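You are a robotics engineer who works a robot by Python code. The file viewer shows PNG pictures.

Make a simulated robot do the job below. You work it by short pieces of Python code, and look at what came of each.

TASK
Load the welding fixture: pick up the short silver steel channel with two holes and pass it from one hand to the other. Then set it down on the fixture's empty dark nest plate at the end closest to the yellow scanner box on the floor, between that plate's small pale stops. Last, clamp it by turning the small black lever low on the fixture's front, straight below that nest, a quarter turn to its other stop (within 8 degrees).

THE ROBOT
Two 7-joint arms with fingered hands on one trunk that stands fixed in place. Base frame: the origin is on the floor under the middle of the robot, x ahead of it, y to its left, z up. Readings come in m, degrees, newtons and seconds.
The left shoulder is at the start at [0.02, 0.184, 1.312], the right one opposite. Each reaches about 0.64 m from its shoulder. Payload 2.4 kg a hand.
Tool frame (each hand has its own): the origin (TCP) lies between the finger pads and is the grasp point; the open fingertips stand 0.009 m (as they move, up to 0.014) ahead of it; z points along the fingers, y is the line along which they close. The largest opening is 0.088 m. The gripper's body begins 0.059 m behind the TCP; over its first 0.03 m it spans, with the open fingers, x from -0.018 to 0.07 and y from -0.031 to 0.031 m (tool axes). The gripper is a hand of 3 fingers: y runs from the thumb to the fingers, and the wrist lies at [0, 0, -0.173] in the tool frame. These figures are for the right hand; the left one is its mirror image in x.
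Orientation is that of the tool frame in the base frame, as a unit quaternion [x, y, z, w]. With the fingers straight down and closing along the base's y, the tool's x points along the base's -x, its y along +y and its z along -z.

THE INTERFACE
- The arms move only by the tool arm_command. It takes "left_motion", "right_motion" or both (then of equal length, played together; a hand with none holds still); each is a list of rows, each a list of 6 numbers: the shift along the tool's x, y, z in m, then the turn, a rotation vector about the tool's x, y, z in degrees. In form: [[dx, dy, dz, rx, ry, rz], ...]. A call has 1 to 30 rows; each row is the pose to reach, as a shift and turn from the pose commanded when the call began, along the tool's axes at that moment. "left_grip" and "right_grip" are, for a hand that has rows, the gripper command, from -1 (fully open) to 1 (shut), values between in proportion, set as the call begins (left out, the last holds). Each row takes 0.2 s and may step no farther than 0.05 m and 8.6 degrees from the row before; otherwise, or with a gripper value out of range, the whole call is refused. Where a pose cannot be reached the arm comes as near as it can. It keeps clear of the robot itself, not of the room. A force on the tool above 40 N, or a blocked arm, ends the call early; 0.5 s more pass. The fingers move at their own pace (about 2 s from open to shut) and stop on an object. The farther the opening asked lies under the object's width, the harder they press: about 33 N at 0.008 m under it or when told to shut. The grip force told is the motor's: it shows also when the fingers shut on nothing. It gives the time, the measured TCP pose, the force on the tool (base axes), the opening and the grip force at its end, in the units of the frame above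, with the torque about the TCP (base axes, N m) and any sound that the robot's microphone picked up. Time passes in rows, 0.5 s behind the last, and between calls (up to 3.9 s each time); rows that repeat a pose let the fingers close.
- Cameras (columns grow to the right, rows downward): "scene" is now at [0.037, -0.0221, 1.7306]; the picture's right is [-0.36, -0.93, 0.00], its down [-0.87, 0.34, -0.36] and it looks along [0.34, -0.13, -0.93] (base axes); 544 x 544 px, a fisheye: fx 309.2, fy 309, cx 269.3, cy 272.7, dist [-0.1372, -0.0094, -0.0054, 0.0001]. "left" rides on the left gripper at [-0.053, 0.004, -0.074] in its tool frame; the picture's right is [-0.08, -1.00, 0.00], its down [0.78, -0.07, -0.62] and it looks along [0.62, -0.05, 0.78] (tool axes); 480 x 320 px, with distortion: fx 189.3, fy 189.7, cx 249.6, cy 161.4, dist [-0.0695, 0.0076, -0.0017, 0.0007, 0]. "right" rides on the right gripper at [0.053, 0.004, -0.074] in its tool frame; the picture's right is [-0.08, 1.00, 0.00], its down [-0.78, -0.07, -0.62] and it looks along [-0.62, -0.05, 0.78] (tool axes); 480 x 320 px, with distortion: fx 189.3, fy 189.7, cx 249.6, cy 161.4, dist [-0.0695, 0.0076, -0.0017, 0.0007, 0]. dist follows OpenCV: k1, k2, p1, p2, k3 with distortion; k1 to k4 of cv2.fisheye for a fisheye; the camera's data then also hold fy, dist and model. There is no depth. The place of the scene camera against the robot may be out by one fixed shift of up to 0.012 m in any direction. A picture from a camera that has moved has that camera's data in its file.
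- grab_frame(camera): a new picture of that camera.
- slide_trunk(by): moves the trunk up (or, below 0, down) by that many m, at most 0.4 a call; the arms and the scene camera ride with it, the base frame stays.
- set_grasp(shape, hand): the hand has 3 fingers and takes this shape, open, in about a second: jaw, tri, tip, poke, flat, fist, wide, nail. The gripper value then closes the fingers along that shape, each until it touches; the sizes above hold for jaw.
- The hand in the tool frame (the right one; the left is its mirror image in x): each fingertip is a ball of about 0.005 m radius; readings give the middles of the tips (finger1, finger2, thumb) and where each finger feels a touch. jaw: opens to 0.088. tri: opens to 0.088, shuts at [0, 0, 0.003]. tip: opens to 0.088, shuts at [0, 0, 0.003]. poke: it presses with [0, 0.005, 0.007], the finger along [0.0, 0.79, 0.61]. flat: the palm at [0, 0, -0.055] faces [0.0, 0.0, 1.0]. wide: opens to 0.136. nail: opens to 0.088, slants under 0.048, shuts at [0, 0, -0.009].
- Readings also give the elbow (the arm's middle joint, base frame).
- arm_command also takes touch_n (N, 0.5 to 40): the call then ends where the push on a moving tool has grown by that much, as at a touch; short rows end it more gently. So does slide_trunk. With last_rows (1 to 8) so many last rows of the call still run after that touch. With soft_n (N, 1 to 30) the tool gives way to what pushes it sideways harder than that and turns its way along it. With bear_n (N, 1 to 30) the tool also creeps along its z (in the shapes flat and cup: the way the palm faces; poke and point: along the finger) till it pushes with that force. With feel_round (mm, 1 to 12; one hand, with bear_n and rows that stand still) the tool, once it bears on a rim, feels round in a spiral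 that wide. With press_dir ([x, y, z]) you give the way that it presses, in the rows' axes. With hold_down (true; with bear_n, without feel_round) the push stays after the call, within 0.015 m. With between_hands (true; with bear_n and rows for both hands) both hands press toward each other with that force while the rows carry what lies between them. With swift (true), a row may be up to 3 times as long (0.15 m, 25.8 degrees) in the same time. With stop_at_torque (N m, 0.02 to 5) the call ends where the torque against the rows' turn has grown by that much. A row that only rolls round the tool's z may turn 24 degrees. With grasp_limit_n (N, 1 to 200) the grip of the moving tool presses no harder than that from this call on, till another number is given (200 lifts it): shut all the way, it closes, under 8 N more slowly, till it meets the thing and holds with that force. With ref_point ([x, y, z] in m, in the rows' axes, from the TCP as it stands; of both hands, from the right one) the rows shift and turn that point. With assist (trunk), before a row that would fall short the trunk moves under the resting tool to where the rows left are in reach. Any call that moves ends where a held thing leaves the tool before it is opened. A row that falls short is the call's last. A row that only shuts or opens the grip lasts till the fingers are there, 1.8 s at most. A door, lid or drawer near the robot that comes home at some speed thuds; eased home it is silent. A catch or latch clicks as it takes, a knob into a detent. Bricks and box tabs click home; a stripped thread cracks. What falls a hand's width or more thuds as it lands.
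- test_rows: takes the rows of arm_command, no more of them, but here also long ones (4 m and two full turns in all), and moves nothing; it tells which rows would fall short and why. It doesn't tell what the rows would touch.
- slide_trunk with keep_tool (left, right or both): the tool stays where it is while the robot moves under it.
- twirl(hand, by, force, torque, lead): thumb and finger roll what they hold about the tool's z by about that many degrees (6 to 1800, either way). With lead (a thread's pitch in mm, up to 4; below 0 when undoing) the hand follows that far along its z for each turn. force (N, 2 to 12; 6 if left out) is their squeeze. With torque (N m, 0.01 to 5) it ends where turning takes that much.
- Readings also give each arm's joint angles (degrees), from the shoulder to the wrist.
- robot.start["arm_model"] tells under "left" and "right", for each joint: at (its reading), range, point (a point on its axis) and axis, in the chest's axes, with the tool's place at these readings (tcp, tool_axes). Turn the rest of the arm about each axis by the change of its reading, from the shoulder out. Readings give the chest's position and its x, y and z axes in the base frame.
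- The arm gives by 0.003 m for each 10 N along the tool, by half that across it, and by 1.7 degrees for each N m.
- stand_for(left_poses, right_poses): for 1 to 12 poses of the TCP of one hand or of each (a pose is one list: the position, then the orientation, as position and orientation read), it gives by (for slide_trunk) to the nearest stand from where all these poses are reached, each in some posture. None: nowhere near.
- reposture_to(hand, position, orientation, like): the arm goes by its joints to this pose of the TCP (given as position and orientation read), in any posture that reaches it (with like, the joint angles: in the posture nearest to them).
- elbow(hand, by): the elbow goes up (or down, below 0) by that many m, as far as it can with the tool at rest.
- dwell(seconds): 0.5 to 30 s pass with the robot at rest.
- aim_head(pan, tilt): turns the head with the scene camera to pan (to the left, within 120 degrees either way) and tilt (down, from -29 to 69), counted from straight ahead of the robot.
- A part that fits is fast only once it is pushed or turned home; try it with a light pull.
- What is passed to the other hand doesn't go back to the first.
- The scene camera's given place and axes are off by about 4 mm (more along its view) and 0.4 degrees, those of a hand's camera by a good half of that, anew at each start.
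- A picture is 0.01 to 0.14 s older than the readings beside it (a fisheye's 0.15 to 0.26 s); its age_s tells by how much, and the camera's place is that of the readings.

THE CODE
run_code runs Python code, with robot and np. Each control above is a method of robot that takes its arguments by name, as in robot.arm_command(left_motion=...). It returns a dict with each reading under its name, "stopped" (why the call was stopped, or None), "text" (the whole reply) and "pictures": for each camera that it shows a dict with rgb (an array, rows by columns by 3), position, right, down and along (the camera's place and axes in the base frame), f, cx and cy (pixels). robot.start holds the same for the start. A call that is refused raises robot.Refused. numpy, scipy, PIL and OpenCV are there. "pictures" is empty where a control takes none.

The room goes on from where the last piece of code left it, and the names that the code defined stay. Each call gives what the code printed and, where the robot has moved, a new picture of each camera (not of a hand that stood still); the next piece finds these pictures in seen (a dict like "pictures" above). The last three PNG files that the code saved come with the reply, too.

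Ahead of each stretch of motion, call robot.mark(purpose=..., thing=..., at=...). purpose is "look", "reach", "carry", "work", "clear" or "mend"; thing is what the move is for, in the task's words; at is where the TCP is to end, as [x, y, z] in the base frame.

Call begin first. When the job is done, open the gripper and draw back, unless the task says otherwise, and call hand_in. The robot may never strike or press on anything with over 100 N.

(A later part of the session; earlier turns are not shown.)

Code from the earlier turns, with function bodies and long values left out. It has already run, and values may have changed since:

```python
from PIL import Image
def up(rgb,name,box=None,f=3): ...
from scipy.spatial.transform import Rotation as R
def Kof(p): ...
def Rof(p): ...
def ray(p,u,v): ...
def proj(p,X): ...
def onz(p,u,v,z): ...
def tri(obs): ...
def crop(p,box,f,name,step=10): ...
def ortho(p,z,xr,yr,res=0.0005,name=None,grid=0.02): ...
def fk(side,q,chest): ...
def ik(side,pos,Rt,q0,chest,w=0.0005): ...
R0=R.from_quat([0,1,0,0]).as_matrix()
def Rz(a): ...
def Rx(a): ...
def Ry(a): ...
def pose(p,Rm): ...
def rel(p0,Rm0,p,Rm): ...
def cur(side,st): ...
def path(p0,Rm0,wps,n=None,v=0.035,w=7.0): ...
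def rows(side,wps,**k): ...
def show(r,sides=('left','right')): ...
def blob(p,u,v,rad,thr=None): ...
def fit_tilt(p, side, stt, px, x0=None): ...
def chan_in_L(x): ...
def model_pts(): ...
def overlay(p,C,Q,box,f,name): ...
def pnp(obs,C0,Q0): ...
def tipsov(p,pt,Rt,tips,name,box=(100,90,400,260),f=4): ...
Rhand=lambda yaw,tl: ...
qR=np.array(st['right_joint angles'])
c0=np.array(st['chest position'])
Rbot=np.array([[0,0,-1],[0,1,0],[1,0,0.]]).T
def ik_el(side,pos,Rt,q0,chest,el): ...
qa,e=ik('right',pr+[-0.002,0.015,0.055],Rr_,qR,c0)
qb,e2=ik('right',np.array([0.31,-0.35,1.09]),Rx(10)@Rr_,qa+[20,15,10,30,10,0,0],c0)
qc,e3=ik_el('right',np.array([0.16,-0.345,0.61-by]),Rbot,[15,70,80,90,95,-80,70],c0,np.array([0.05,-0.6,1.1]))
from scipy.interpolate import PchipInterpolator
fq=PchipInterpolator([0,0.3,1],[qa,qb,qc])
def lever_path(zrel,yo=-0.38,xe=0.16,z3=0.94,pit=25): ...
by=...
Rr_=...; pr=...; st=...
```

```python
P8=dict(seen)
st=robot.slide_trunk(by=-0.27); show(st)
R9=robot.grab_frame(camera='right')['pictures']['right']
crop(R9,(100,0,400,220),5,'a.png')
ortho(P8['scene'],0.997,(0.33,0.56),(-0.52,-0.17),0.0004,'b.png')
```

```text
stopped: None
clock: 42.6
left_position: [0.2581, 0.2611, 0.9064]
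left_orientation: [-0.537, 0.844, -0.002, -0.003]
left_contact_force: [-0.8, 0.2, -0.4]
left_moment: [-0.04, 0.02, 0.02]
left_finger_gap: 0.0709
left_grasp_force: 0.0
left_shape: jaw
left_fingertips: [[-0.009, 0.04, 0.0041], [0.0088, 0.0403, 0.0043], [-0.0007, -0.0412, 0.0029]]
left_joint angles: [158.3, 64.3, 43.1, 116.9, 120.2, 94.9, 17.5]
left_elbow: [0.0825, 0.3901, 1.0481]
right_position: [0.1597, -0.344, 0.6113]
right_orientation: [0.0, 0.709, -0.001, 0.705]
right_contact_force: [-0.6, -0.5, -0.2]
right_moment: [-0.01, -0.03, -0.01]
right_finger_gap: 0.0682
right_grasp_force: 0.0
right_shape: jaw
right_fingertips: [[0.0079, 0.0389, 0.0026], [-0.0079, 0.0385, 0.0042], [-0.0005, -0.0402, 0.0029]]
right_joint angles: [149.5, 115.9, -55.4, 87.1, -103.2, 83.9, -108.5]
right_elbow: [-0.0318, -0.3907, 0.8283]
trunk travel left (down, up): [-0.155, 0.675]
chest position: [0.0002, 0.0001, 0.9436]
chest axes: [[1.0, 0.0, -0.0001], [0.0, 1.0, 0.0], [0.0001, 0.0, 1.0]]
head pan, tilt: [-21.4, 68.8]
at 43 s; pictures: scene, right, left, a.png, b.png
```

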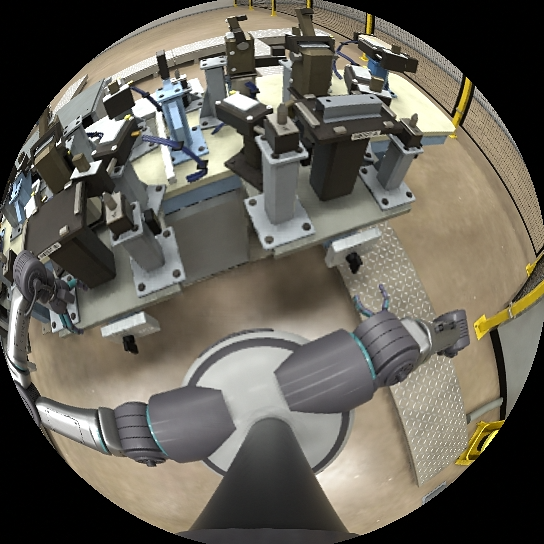

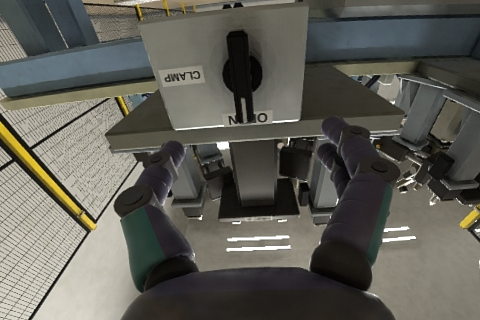

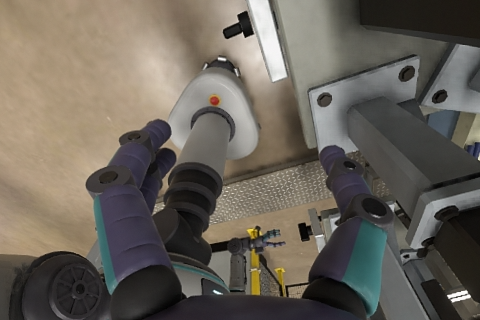

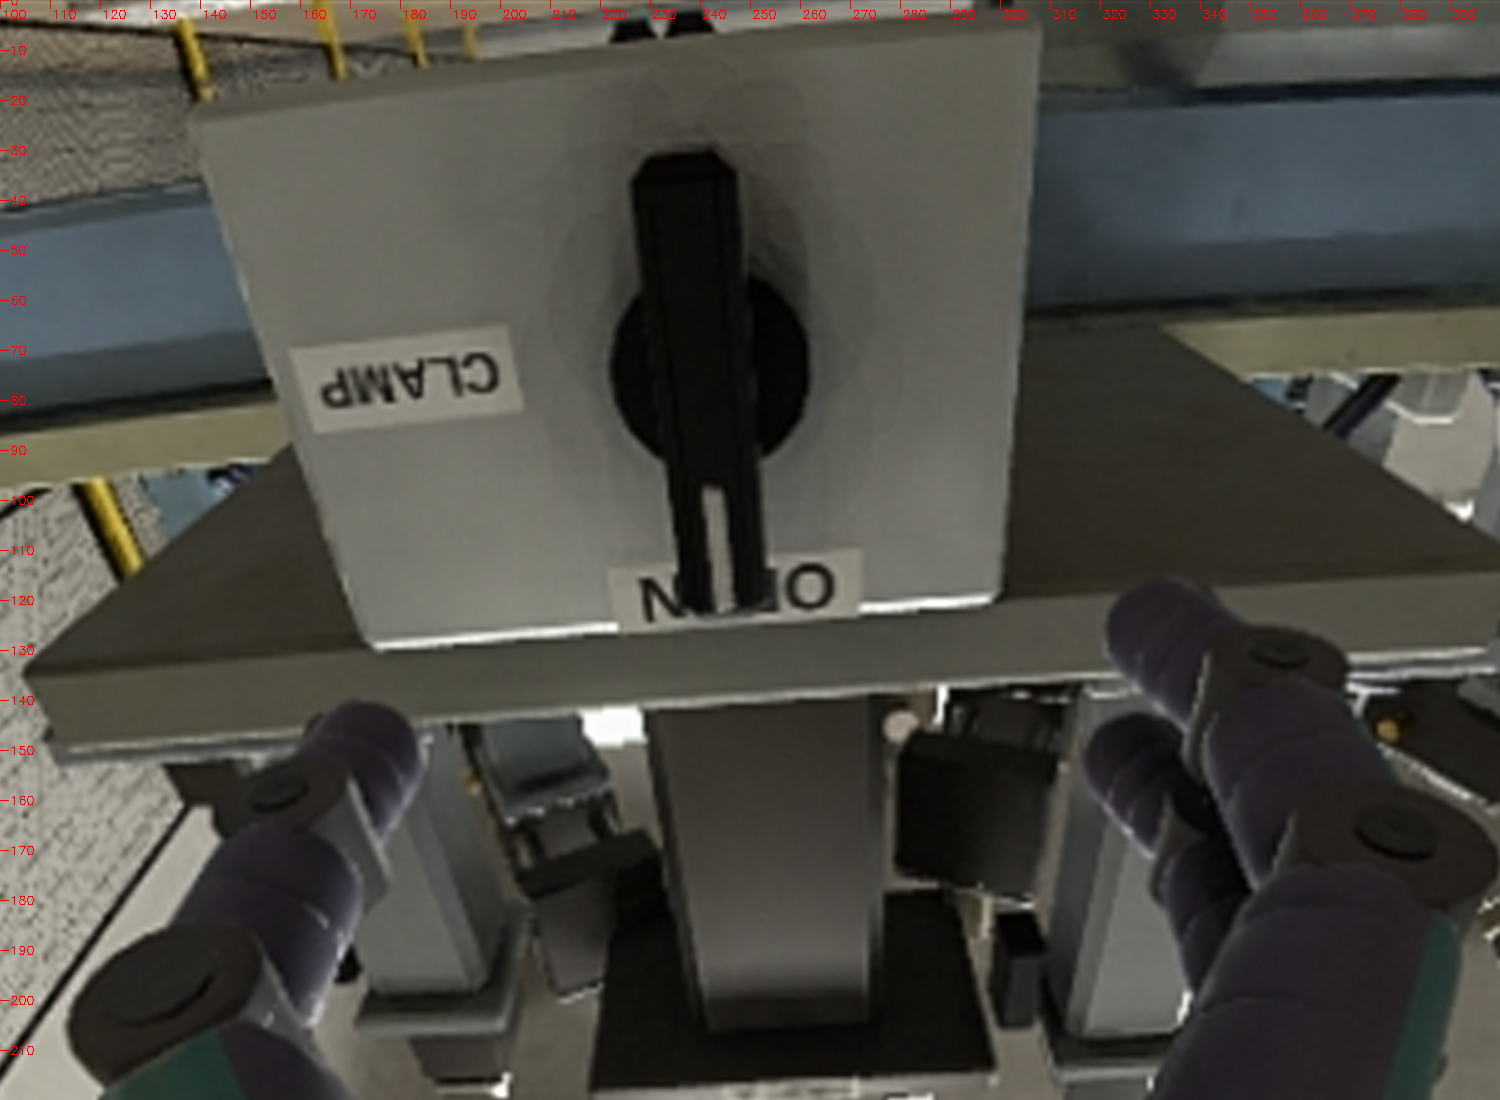

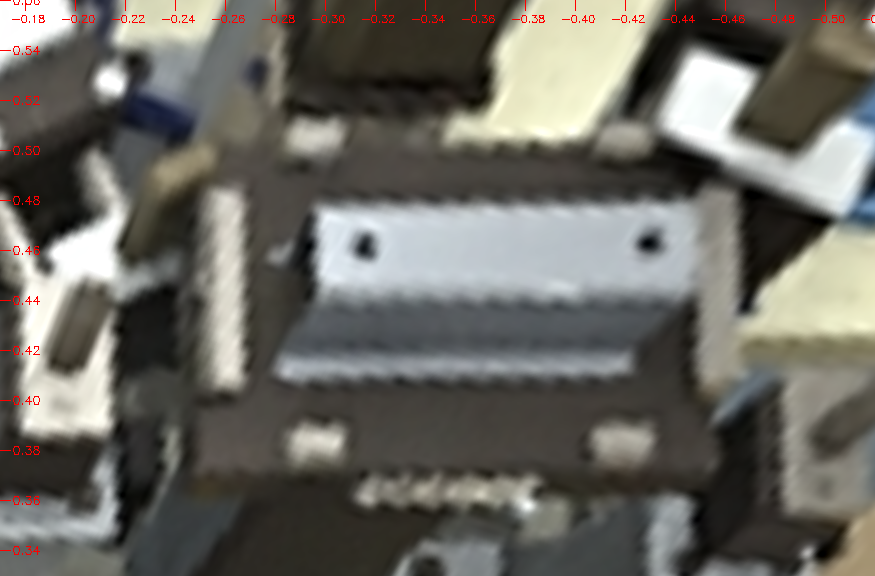

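```python
P9=dict(seen); L9,S9=P9['left'],P9['scene']
crop(L9,(240,205,340,265),12,'a.png',5)
im=crop(R9,(200,15,285,135),10,None,5); im=(255*(im/255.)**0.5).astype(np.uint8); Image.fromarray(im).save('b.png')
crop(S9,(315,215,400,320),10,'c.png',5)
def onx(p,u,v,x):
    d=ray(p,u,v); return p['position']+d*(x-p['position'][0])/d[0]
print(R9['position'])
for nm,uv in [('top left',(299.5,120)),('top right',(174,130)),('bot left',(307.5,6)),('bot right',(138.5,24))]: print(nm,onx(R9,*uv,0.281))
for x in (0.264,0.27): print('hub',onx(R9,222.3,74,x),onx(R9,262,72,x))
for x in (0.23,0.234): print('fin',onx(R9,245,122.5,x),onx(R9,236.5,36.5,x))
```

```text
[ 0.0853 -0.3386  0.5575]
top left [ 0.281  -0.2903  0.656 ]
top right [ 0.281  -0.436   0.6561]
bot left [ 0.281  -0.2901  0.5525]
bot right [ 0.281  -0.4351  0.5512]
hub [ 0.264  -0.3662  0.5966] [ 0.264  -0.3309  0.598 ]
hub [ 0.27   -0.3671  0.5979] [ 0.27   -0.3306  0.5994]
fin [ 0.23   -0.3484  0.6289] [ 0.23   -0.3479  0.5668]
fin [ 0.234  -0.3487  0.6309] [ 0.234  -0.3481  0.5671]
at 43 s; pictures: a.png, b.png, c.png
```

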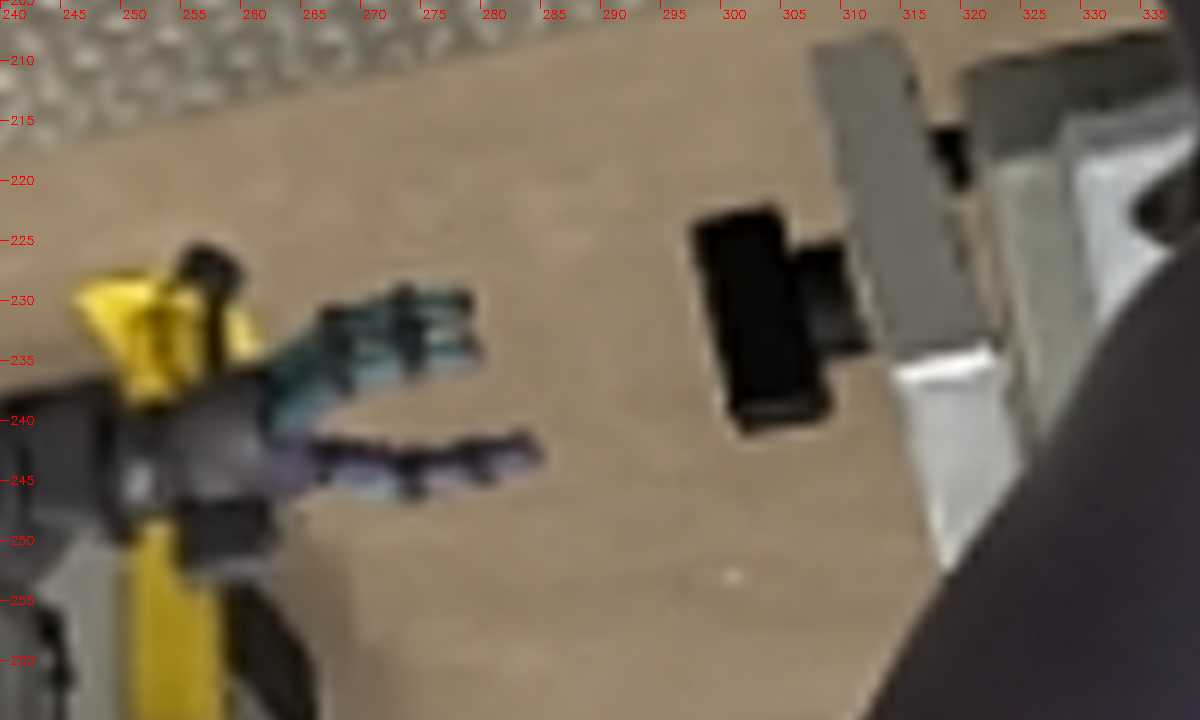

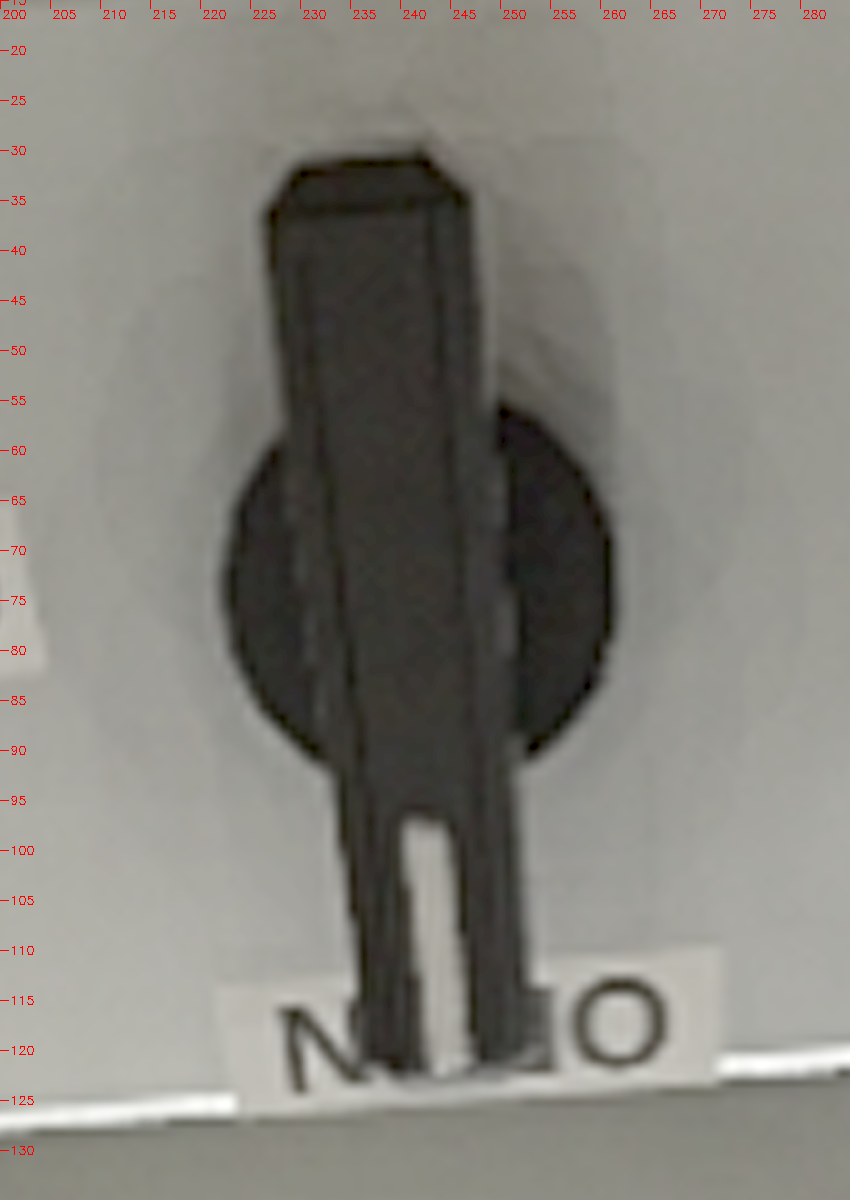

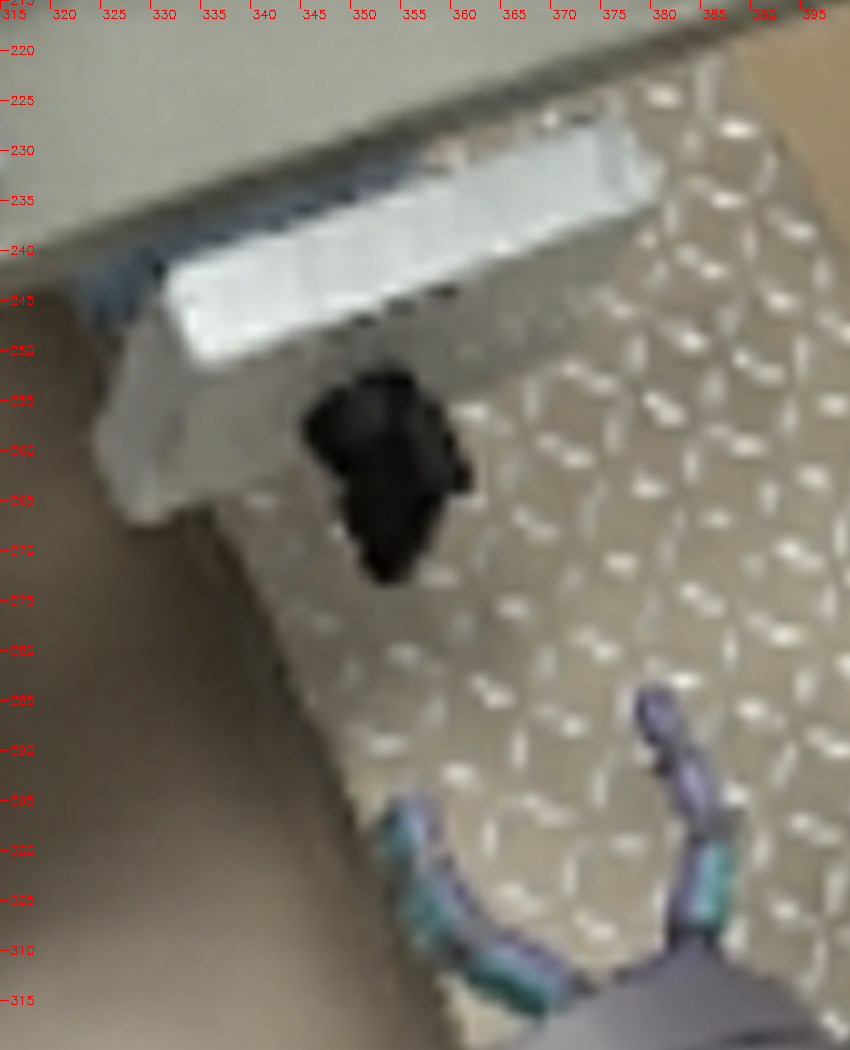

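```python
def ony(p,u,v,y):
    d=ray(p,u,v); return p['position']+d*(y-p['position'][1])/d[1]
for nm,uv,y in [('front bot',(297.6,223.7),-0.341),('back bot',(304.8,222),-0.341),('front top',(301.5,241.3),-0.355),('back top',(309.3,239.6),-0.355),('block top',(314.5,236),-0.29),('block bot',(307.5,208.5),-0.29)]:
    print(nm,ony(L9,*uv,y))
print(tri([(R9,246.5,35),(L9,297.6,223.7)]),tri([(R9,299.5,120),(L9,314.5,236)]),tri([(R9,307.5,6),(L9,307.5,208.5)]))
pr,Rr_=cur('right',st)
pG=np.array([0.246,-0.3485,0.601])
rw=rows('right',[(pG+[-0.03,0,0],Rbot),(pG,Rbot)],n=7)
print(robot.test_rows(right_motion=rw+[rel(pr,Rr_,pG,Rx(a)@Rbot) for a in (30,60,100)])['text'])
```

```text
front bot [ 0.2311 -0.341   0.5752]
back bot [ 0.2587 -0.341   0.5744]
front top [ 0.2306 -0.355   0.6396]
back top [ 0.2588 -0.355   0.6387]
block top [ 0.2794 -0.29    0.6634]
block bot [ 0.2813 -0.29    0.5541]
(array([ 0.231 , -0.3432,  0.5697]), [array([-2.4,  5.5]), array([-0.2, -1. ])]) (array([ 0.2804, -0.2916,  0.659 ]), [array([-1.3,  2.7]), array([ 0. , -1.1])]) (array([ 0.2812, -0.2905,  0.553 ]), [array([-0.5,  0.8]), array([-0.1, -0.2])])
every row is in reach
right fingertips at the last pose, as now bent (base frame): [[0.249, -0.348, 0.641], [0.25, -0.364, 0.638], [0.249, -0.342, 0.561]]
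at 43 s; pictures: scene
```

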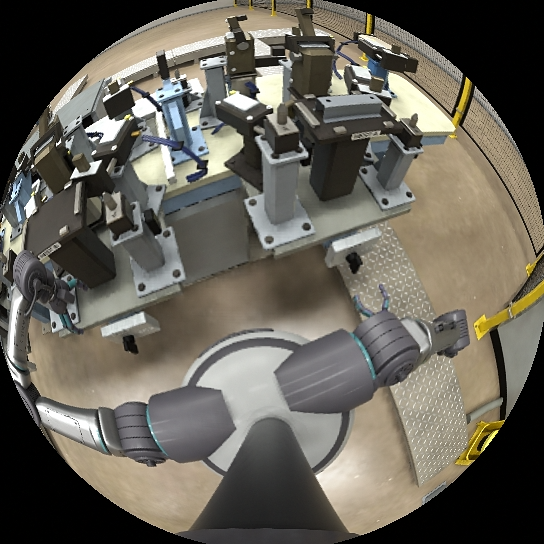

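```python
pG=np.array([0.243,-0.3485,0.603])
robot.mark(purpose='reach',thing='small black lever',at=list(map(float,pG)))
rw=rows('right',[(pG+[-0.03,0,0],Rbot),(pG,Rbot)],n=7)
st=robot.arm_command(right_motion=rw,right_grip=0.05); show(st,('right',))
R10=robot.grab_frame(camera='right')['pictures']['right']
if st['stopped'] is None and np.linalg.norm(st['right_contact_force'])<3:
    st=robot.arm_command(right_motion=[[0]*6],right_grip=1); show(st,('right',))
R11=robot.grab_frame(camera='right')['pictures']['right']
im=crop(R11,(120,20,380,260),4,None); im=(255*(im/255.)**0.6).astype(np.uint8); Image.fromarray(im).save('a.png')
```

```text
stopped: None
clock: 44.4
right_position: [0.2438, -0.3481, 0.6019]
right_orientation: [-0.003, 0.706, 0.0, 0.708]
right_contact_force: [0.2, -0.3, -0.1]
right_moment: [0.02, 0.02, -0.01]
right_finger_gap: 0.0413
right_grasp_force: 0.0
right_shape: jaw
right_fingertips: [[0.0076, 0.0251, 0.0029], [-0.0082, 0.0262, 0.0026], [-0.0006, -0.0274, 0.0025]]
right_joint angles: [156.8, 122.0, -41.9, 82.5, -107.3, 64.6, -105.6]
right_elbow: [-0.0192, -0.379, 0.8071]
right joints allow a turn about the tool's z of: [280.0, -70.0]
trunk travel left (down, up): [-0.155, 0.675]
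chest position: [0.0002, 0.0004, 0.9427]
chest axes: [[1.0, 0.0, -0.0001], [0.0, 1.0, 0.0], [0.0001, 0.0, 1.0]]
head pan, tilt: [-21.4, 68.8]
stopped: None
clock: 46.3
right_position: [0.2436, -0.3478, 0.602]
right_orientation: [-0.003, 0.706, 0.001, 0.708]
right_contact_force: [0.8, 1.7, 0.1]
right_mean force: [0.22, 0.06, 0.03]
right_moment: [0.01, 0.02, 0.05]
right_finger_gap: 0.0106
right_grasp_force: 32.7
right_shape: jaw
right_fingertips: [[0.0076, 0.0087, 0.0044], [-0.0081, 0.0079, 0.0037], [0.0003, -0.0128, 0.0027]]
right_touch: [[0.0076, 0.0051, 0.0041], [-0.0084, 0.0052, 0.0043], [-0.0006, -0.0106, 0.0035]]
right_joint angles: [156.8, 122.0, -41.9, 82.6, -107.3, 64.6, -105.6]
right_elbow: [-0.0192, -0.379, 0.8071]
right joints allow a turn about the tool's z of: [280.0, -70.0]
trunk travel left (down, up): [-0.155, 0.675]
chest position: [0.0002, 0.0005, 0.9427]
chest axes: [[1.0, 0.0001, -0.0001], [-0.0001, 1.0, 0.0], [0.0001, 0.0, 1.0]]
head pan, tilt: [-21.4, 68.8]
at 46 s; pictures: scene, right, a.png
```

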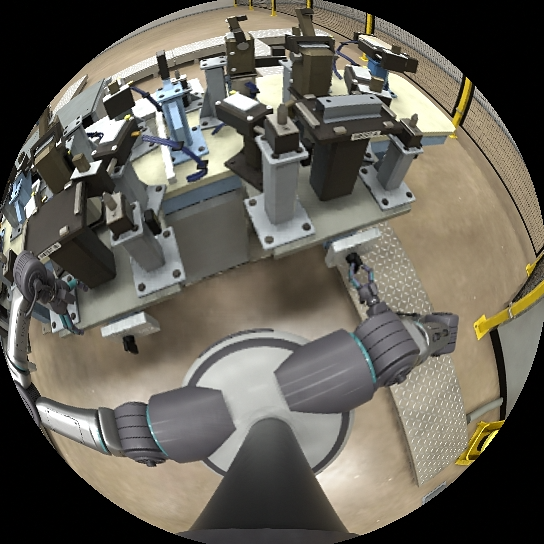

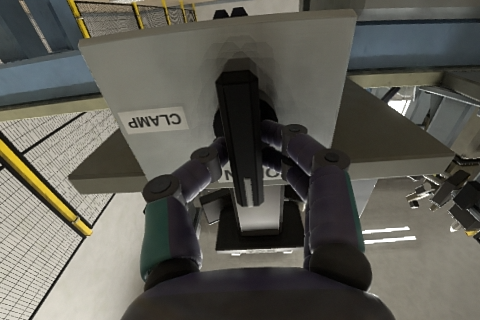

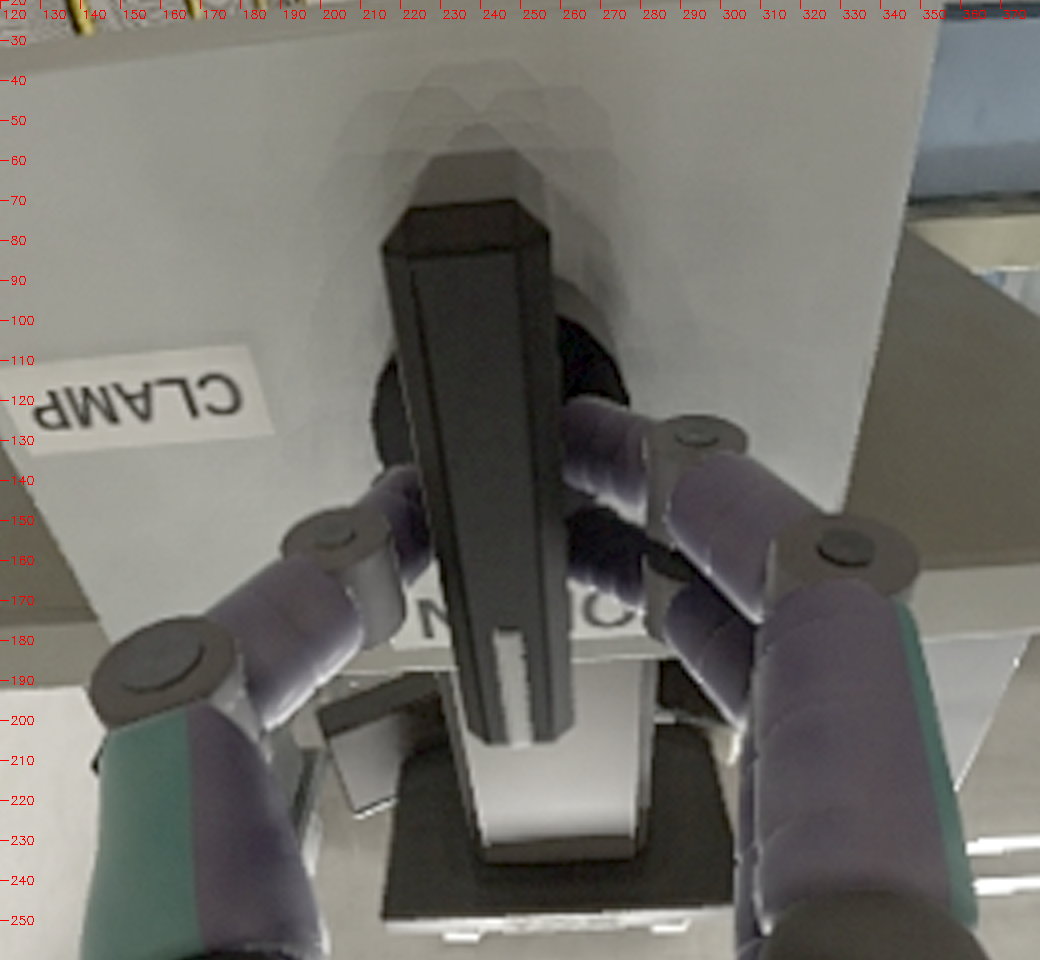

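```python
pr,Rr_=cur('right',st)
A,_=tri([(R9,245,122.5),(R11,248.3,206)]); B,_=tri([(R9,236.5,36),(R11,236.5,83.2)]); print(A,B,(A+B)/2)
axis=np.array([pr[0],-0.3497,(A+B)[2]/2+0.0025]); ref=Rr_.T@(axis-pr); print(ref)
if np.linalg.norm(ref)<0.005:
    robot.mark(purpose='work',thing='small black lever',at=list(map(float,pr)))
    angs=[4,11,19,27,35,43,51,59,67,74,80,85,88,91,93,95]
    st=robot.arm_command(right_motion=[[0,0,0,0,0,a] for a in angs],ref_point=list(map(float,ref)),stop_at_torque=0.6); show(st,('right',))
    p_,R_=cur('right',st); print('turned',np.degrees(R.from_matrix(Rr_.T@R_).as_rotvec()))
    R12=robot.grab_frame(camera='right')['pictures']['right']
    im=crop(R12,(80,0,420,270),3.5,None); im=(255*(im/255.)**0.6).astype(np.uint8); Image.fromarray(im).save('a.png')
```

```text
[ 0.2342 -0.3486  0.631 ] [ 0.2313 -0.3473  0.5667] [ 0.2328 -0.3479  0.5988]
[ 0.0007 -0.0019 -0.    ]
stopped: None
clock: 49.9
right_position: [0.2439, -0.352, 0.6034]
right_orientation: [0.518, 0.478, 0.522, 0.481]
right_contact_force: [4.7, -4.9, -0.3]
right_moment: [-0.19, -0.04, -0.07]
right_finger_gap: 0.0115
right_grasp_force: 32.8
right_shape: jaw
right_fingertips: [[0.0077, 0.0068, 0.0018], [-0.0084, 0.0075, 0.0031], [0.0005, -0.0134, 0.0025]]
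right_touch: [[0.0065, 0.0036, 0.0017], [-0.0073, 0.0061, 0.0034], [0.0003, -0.0098, 0.0023]]
right_joint angles: [157.2, 121.3, -42.5, 82.0, -107.0, 65.2, -10.0]
right_elbow: [-0.0165, -0.3761, 0.8057]
right joints allow a turn about the tool's z of: [180.0, -180.0]
trunk travel left (down, up): [-0.155, 0.675]
chest position: [-0.0001, -0.0006, 0.9413]
chest axes: [[1.0, 0.0, -0.0007], [0.0, 1.0, 0.0007], [0.0007, -0.0007, 1.0]]
head pan, tilt: [-21.4, 68.8]
turned [ 0.0171 -0.418  94.8014]
at 50 s; pictures: scene, right, a.png
```

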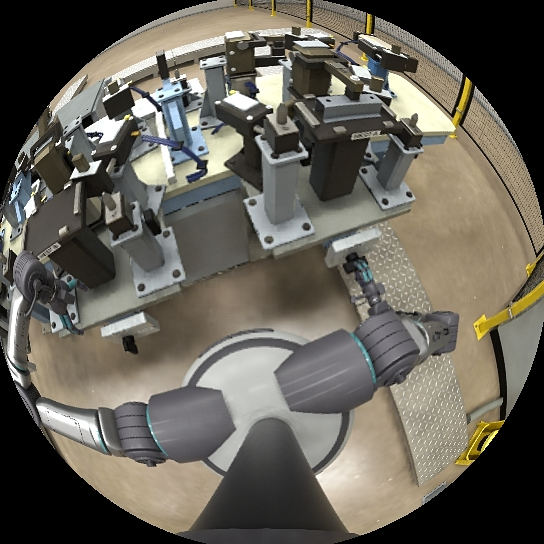

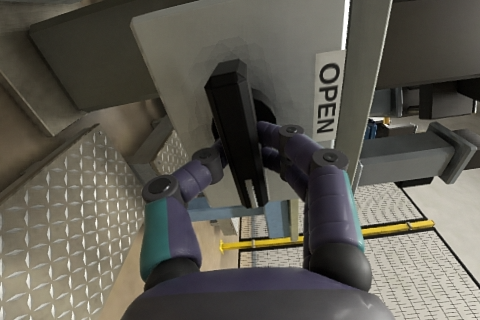

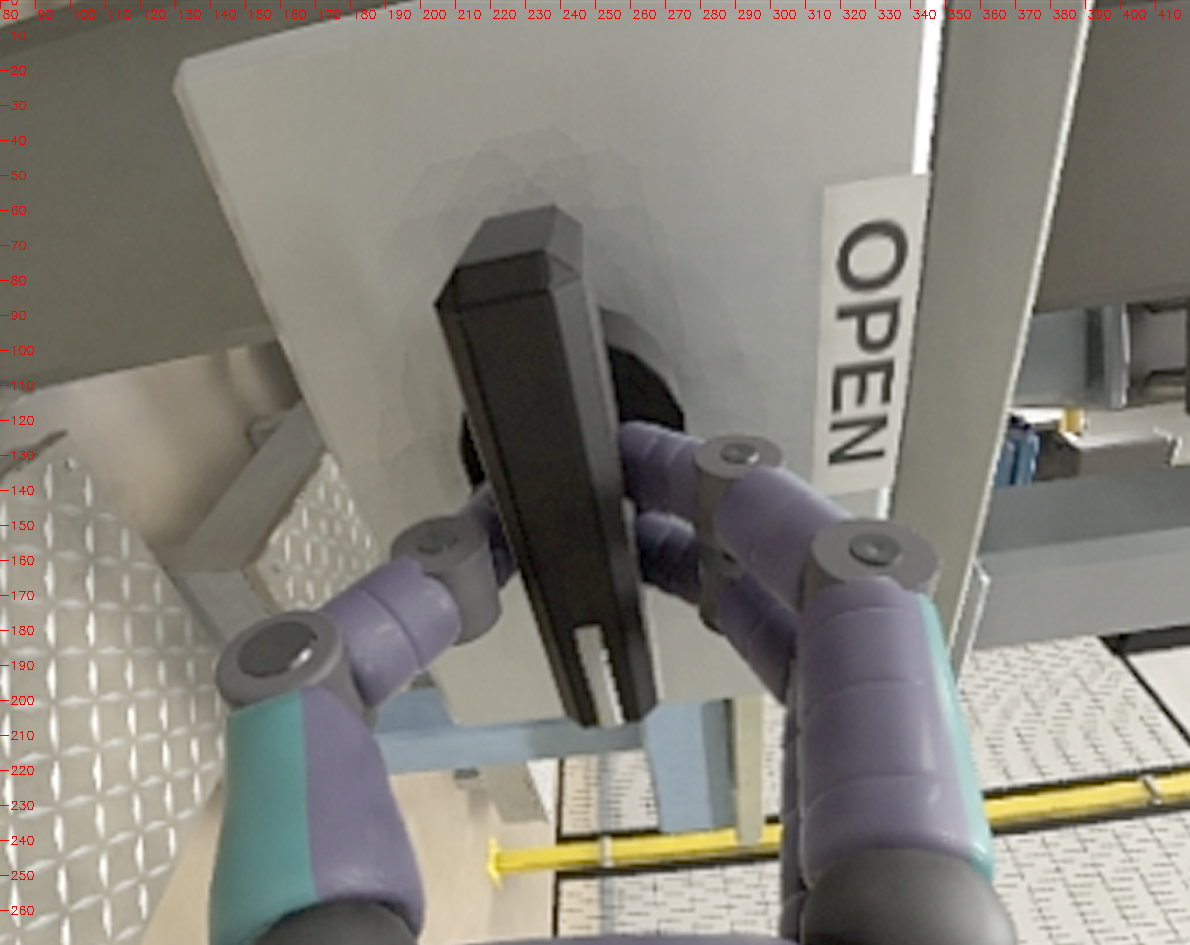

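```python
def ang(p,top,bot,x=0.2328):
    a=onx(p,*top,x); b=onx(p,*bot,x); d=a-b; return np.degrees(np.arctan2(-d[1],d[2])),a,b
print('before',ang(R11,(248.3,206),(236.5,83.2)))
print('now',ang(R12,(254,207.3),(224.7,85.6)))
crop(seen['scene'],(270,20,440,170),7,'a.png'); crop(S9,(270,20,440,170),7,'b.png')
```

```text
before (np.float64(1.4113269607172105), array([ 0.2328, -0.3483,  0.6292]), array([ 0.2328, -0.3468,  0.5671]))
now (np.float64(89.87858701899589), array([ 0.2328, -0.3793,  0.6004]), array([ 0.2328, -0.316 ,  0.6003]))
at 50 s; pictures: a.png, b.png
```

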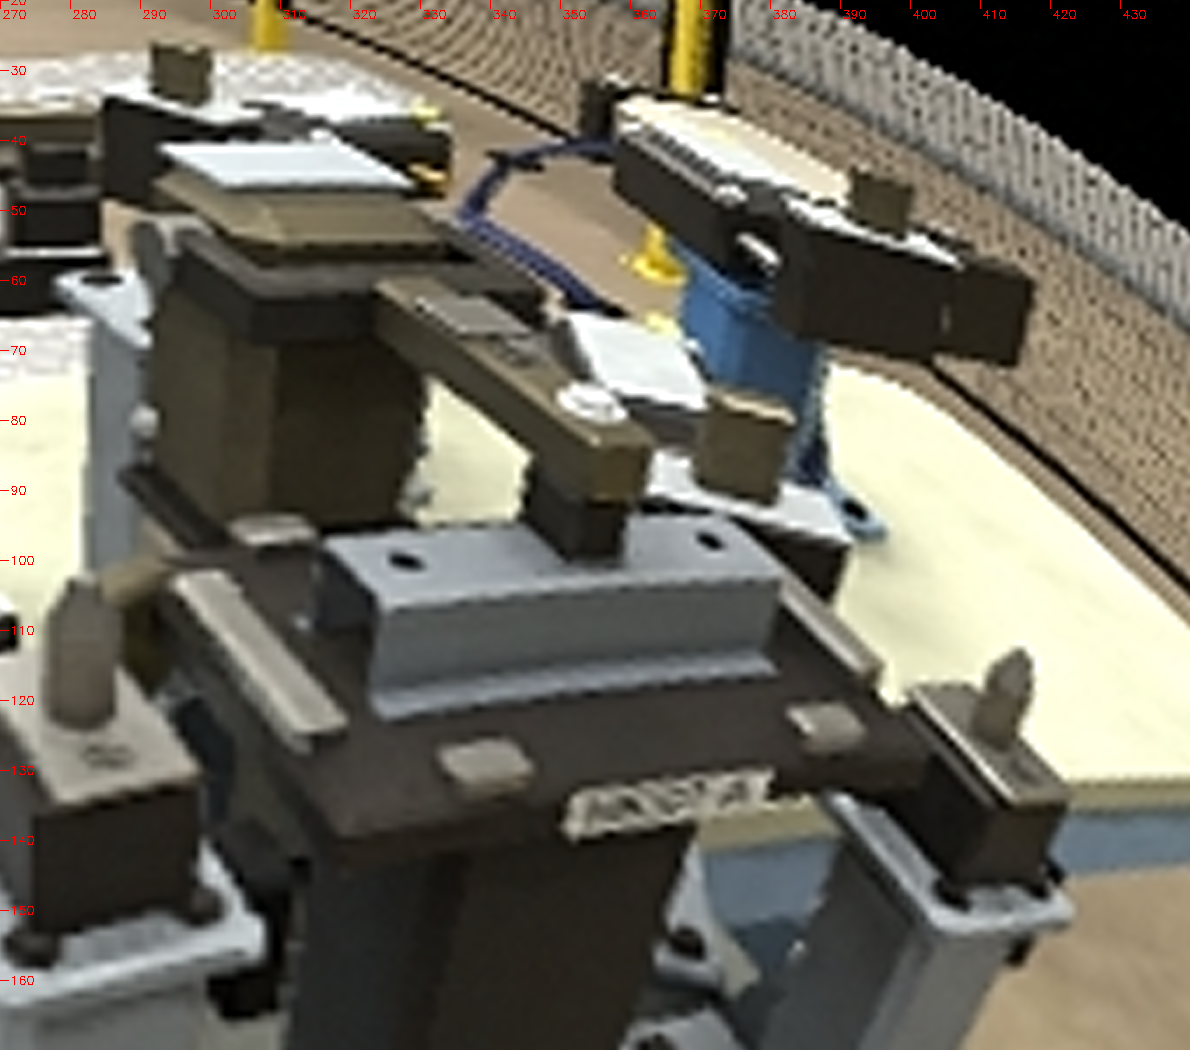

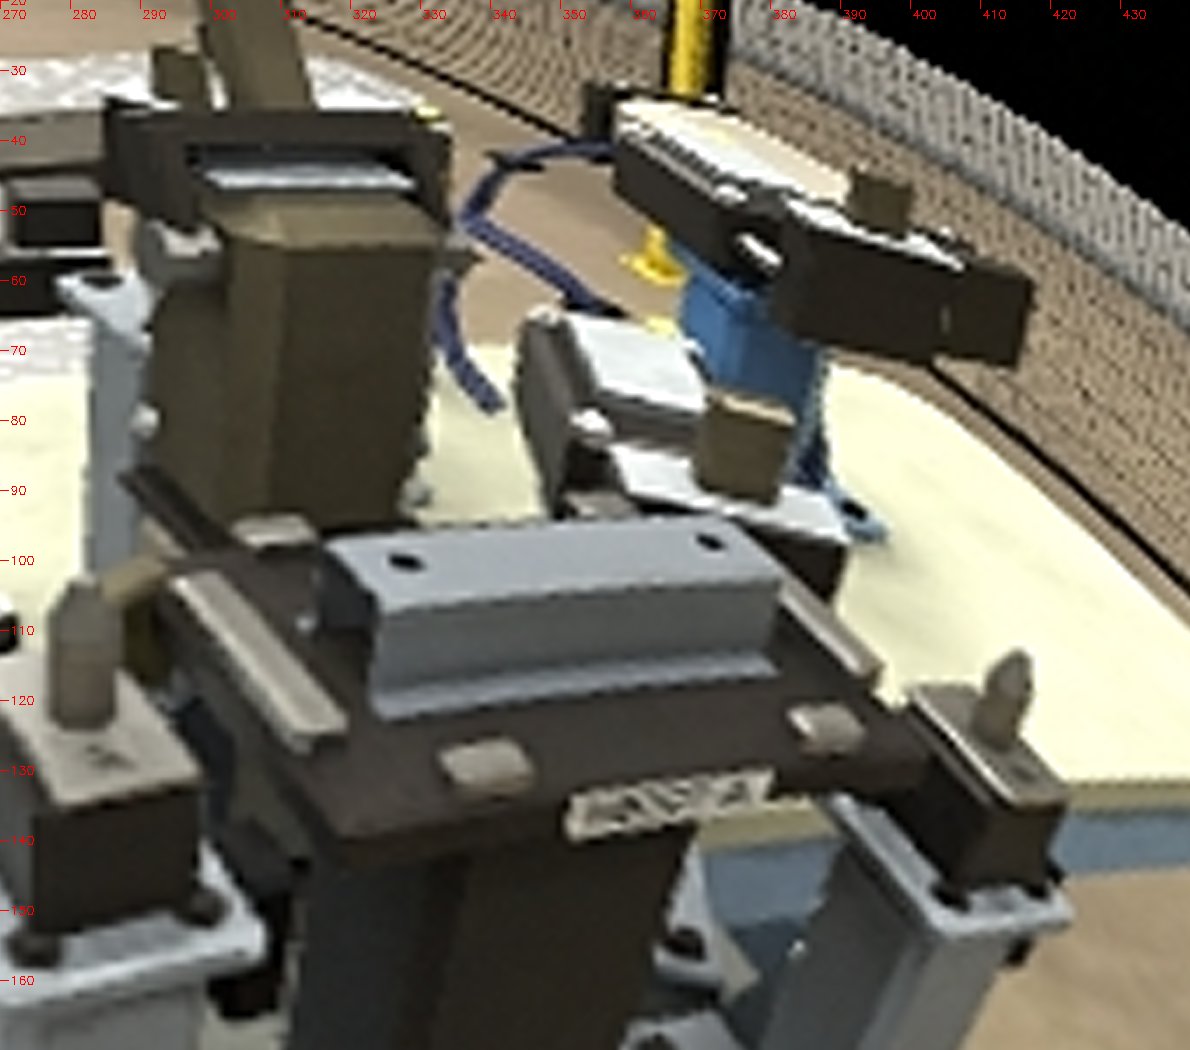

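```python
pr,Rr_=cur('right',st)
robot.mark(purpose='clear',thing='small black lever',at=list(map(float,pr+[-0.10,0,0])))
st=robot.arm_command(right_motion=[[0]*6],right_grip=-0.3); print(st['stopped'],st['right_finger_gap'],st['right_contact_force'])
if st['right_finger_gap']>0.035:
    st=robot.arm_command(right_motion=rows('right',[(pr+[-0.10,0,0],Rr_)],n=5),right_grip=-1); show(st)
R13=robot.grab_frame(camera='right')['pictures']['right']
im=crop(R13,(150,0,330,170),6,None); im=(255*(im/255.)**0.6).astype(np.uint8); Image.fromarray(im).save('a.png')
```

```text
None 0.0576 [0.6, 0.4, -0.2]
stopped: None
clock: 53.6
left_position: [0.2571, 0.2606, 0.9054]
left_orientation: [-0.537, 0.844, -0.002, -0.003]
left_contact_force: [0.5, -0.4, -0.3]
left_moment: [0.01, 0.04, -0.02]
left_finger_gap: 0.0709
left_grasp_force: 0.0
left_shape: jaw
left_fingertips: [[-0.009, 0.04, 0.0041], [0.0088, 0.0403, 0.0043], [-0.0007, -0.0412, 0.0029]]
left_joint angles: [158.5, 64.3, 43.2, 116.9, 120.3, 95.2, 17.5]
left_elbow: [0.0841, 0.3908, 1.0463]
right_position: [0.1423, -0.3513, 0.6046]
right_orientation: [0.52, 0.476, 0.524, 0.479]
right_contact_force: [0.7, -0.4, -0.2]
right_moment: [0.0, 0.02, 0.01]
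right_finger_gap: 0.0882
right_grasp_force: 0.1
right_shape: jaw
right_fingertips: [[0.008, 0.0491, 0.0044], [-0.0082, 0.049, 0.0039], [-0.0003, -0.0495, 0.0032]]
right_joint angles: [141.6, 120.3, -45.1, 82.8, -109.8, 82.8, -9.3]
right_elbow: [-0.0527, -0.3778, 0.8216]
right joints allow a turn about the tool's z of: [180.0, -180.0]
trunk travel left (down, up): [-0.155, 0.675]
chest position: [-0.0005, 0.0011, 0.9418]
chest axes: [[1.0, 0.0, -0.0001], [0.0, 1.0, 0.0], [0.0001, 0.0, 1.0]]
head pan, tilt: [-21.4, 68.8]
at 54 s; pictures: scene, right, a.png
```

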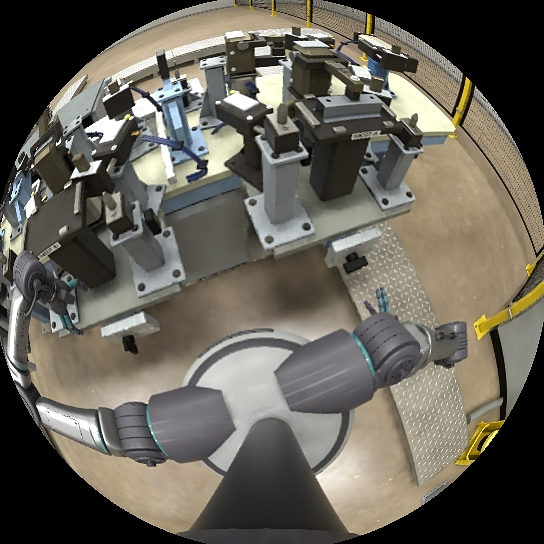

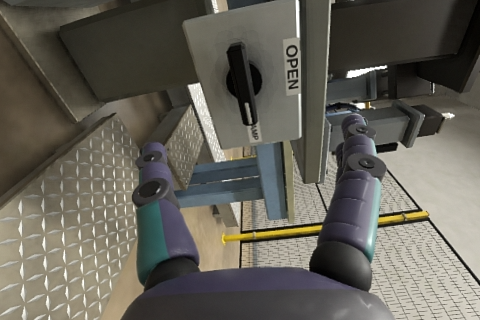

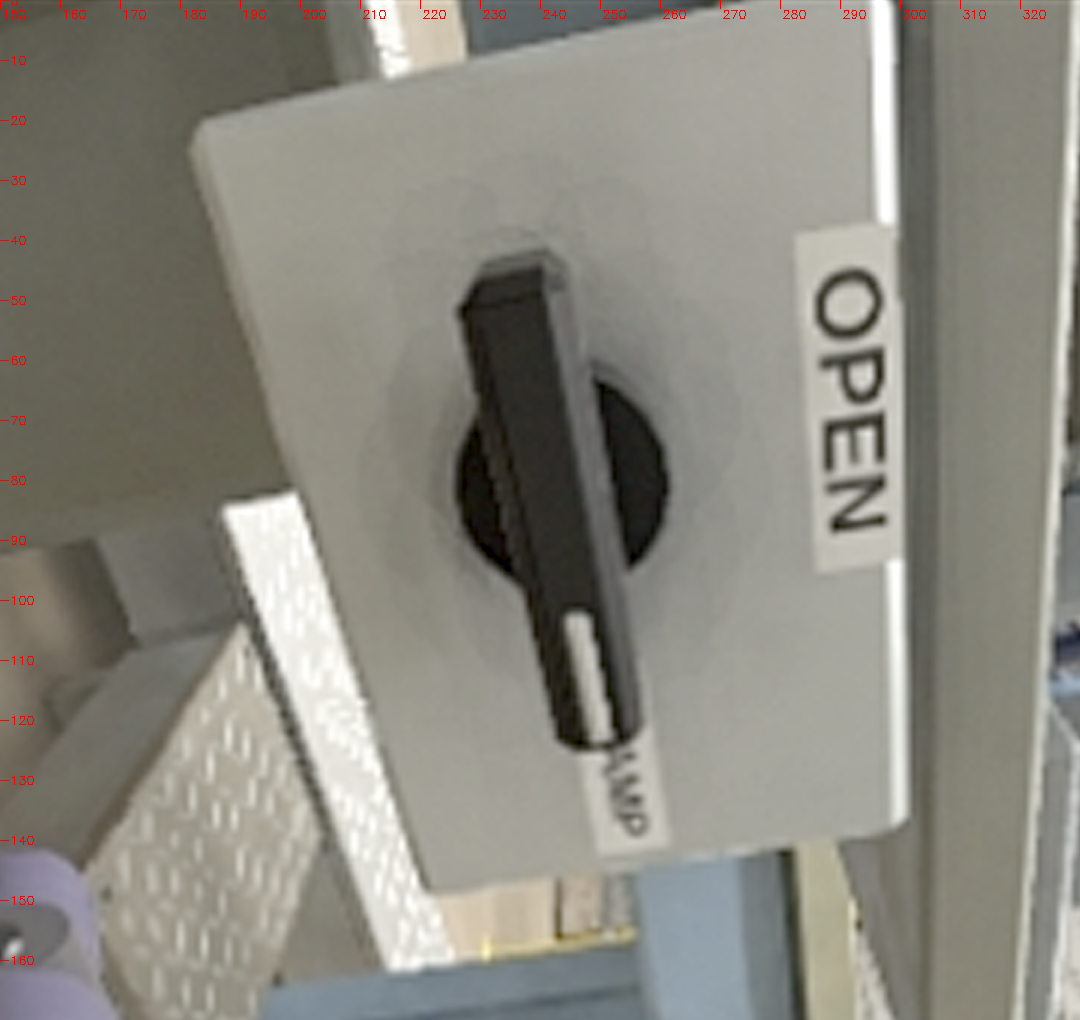

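```python
print('released',ang(R13,(250,123.5),(234.3,50)))
a=onx(R13,186,33,0.281); b=onx(R13,220.5,147,0.281); d=b-a; print('plate edge',np.degrees(np.arctan2(-d[1],d[2])))
crop(robot.grab_frame(camera='scene')['pictures']['scene'],(270,20,440,170),7,'a.png')
```

```text
released (np.float64(88.9166399203777), array([ 0.2328, -0.3787,  0.5992]), array([ 0.2328, -0.3154,  0.598 ]))
plate edge 90.59140207818605
at 54 s; pictures: a.png
```

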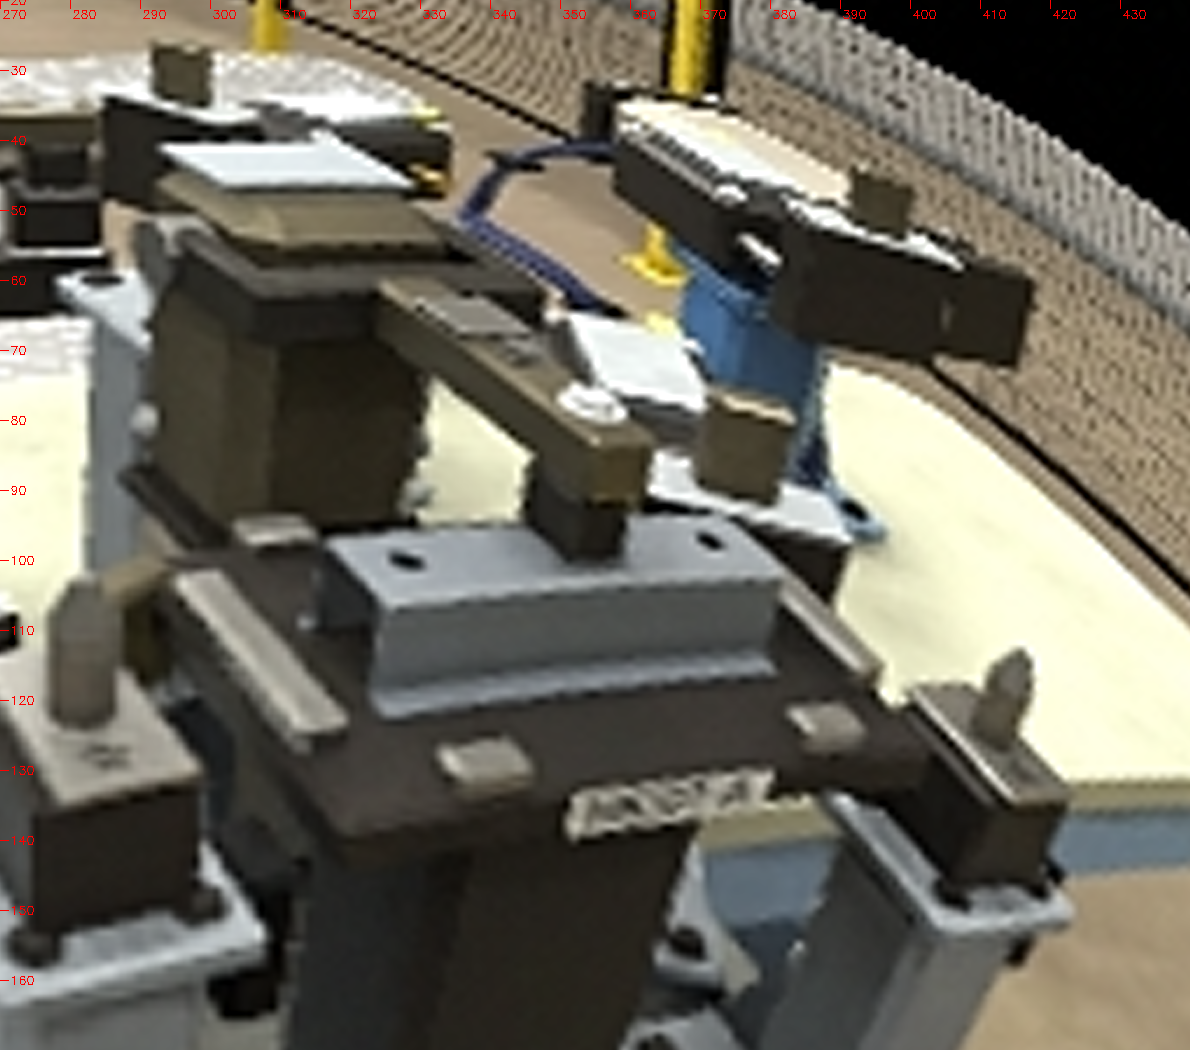

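Request:
hand_in()

```text
Handed in.
```

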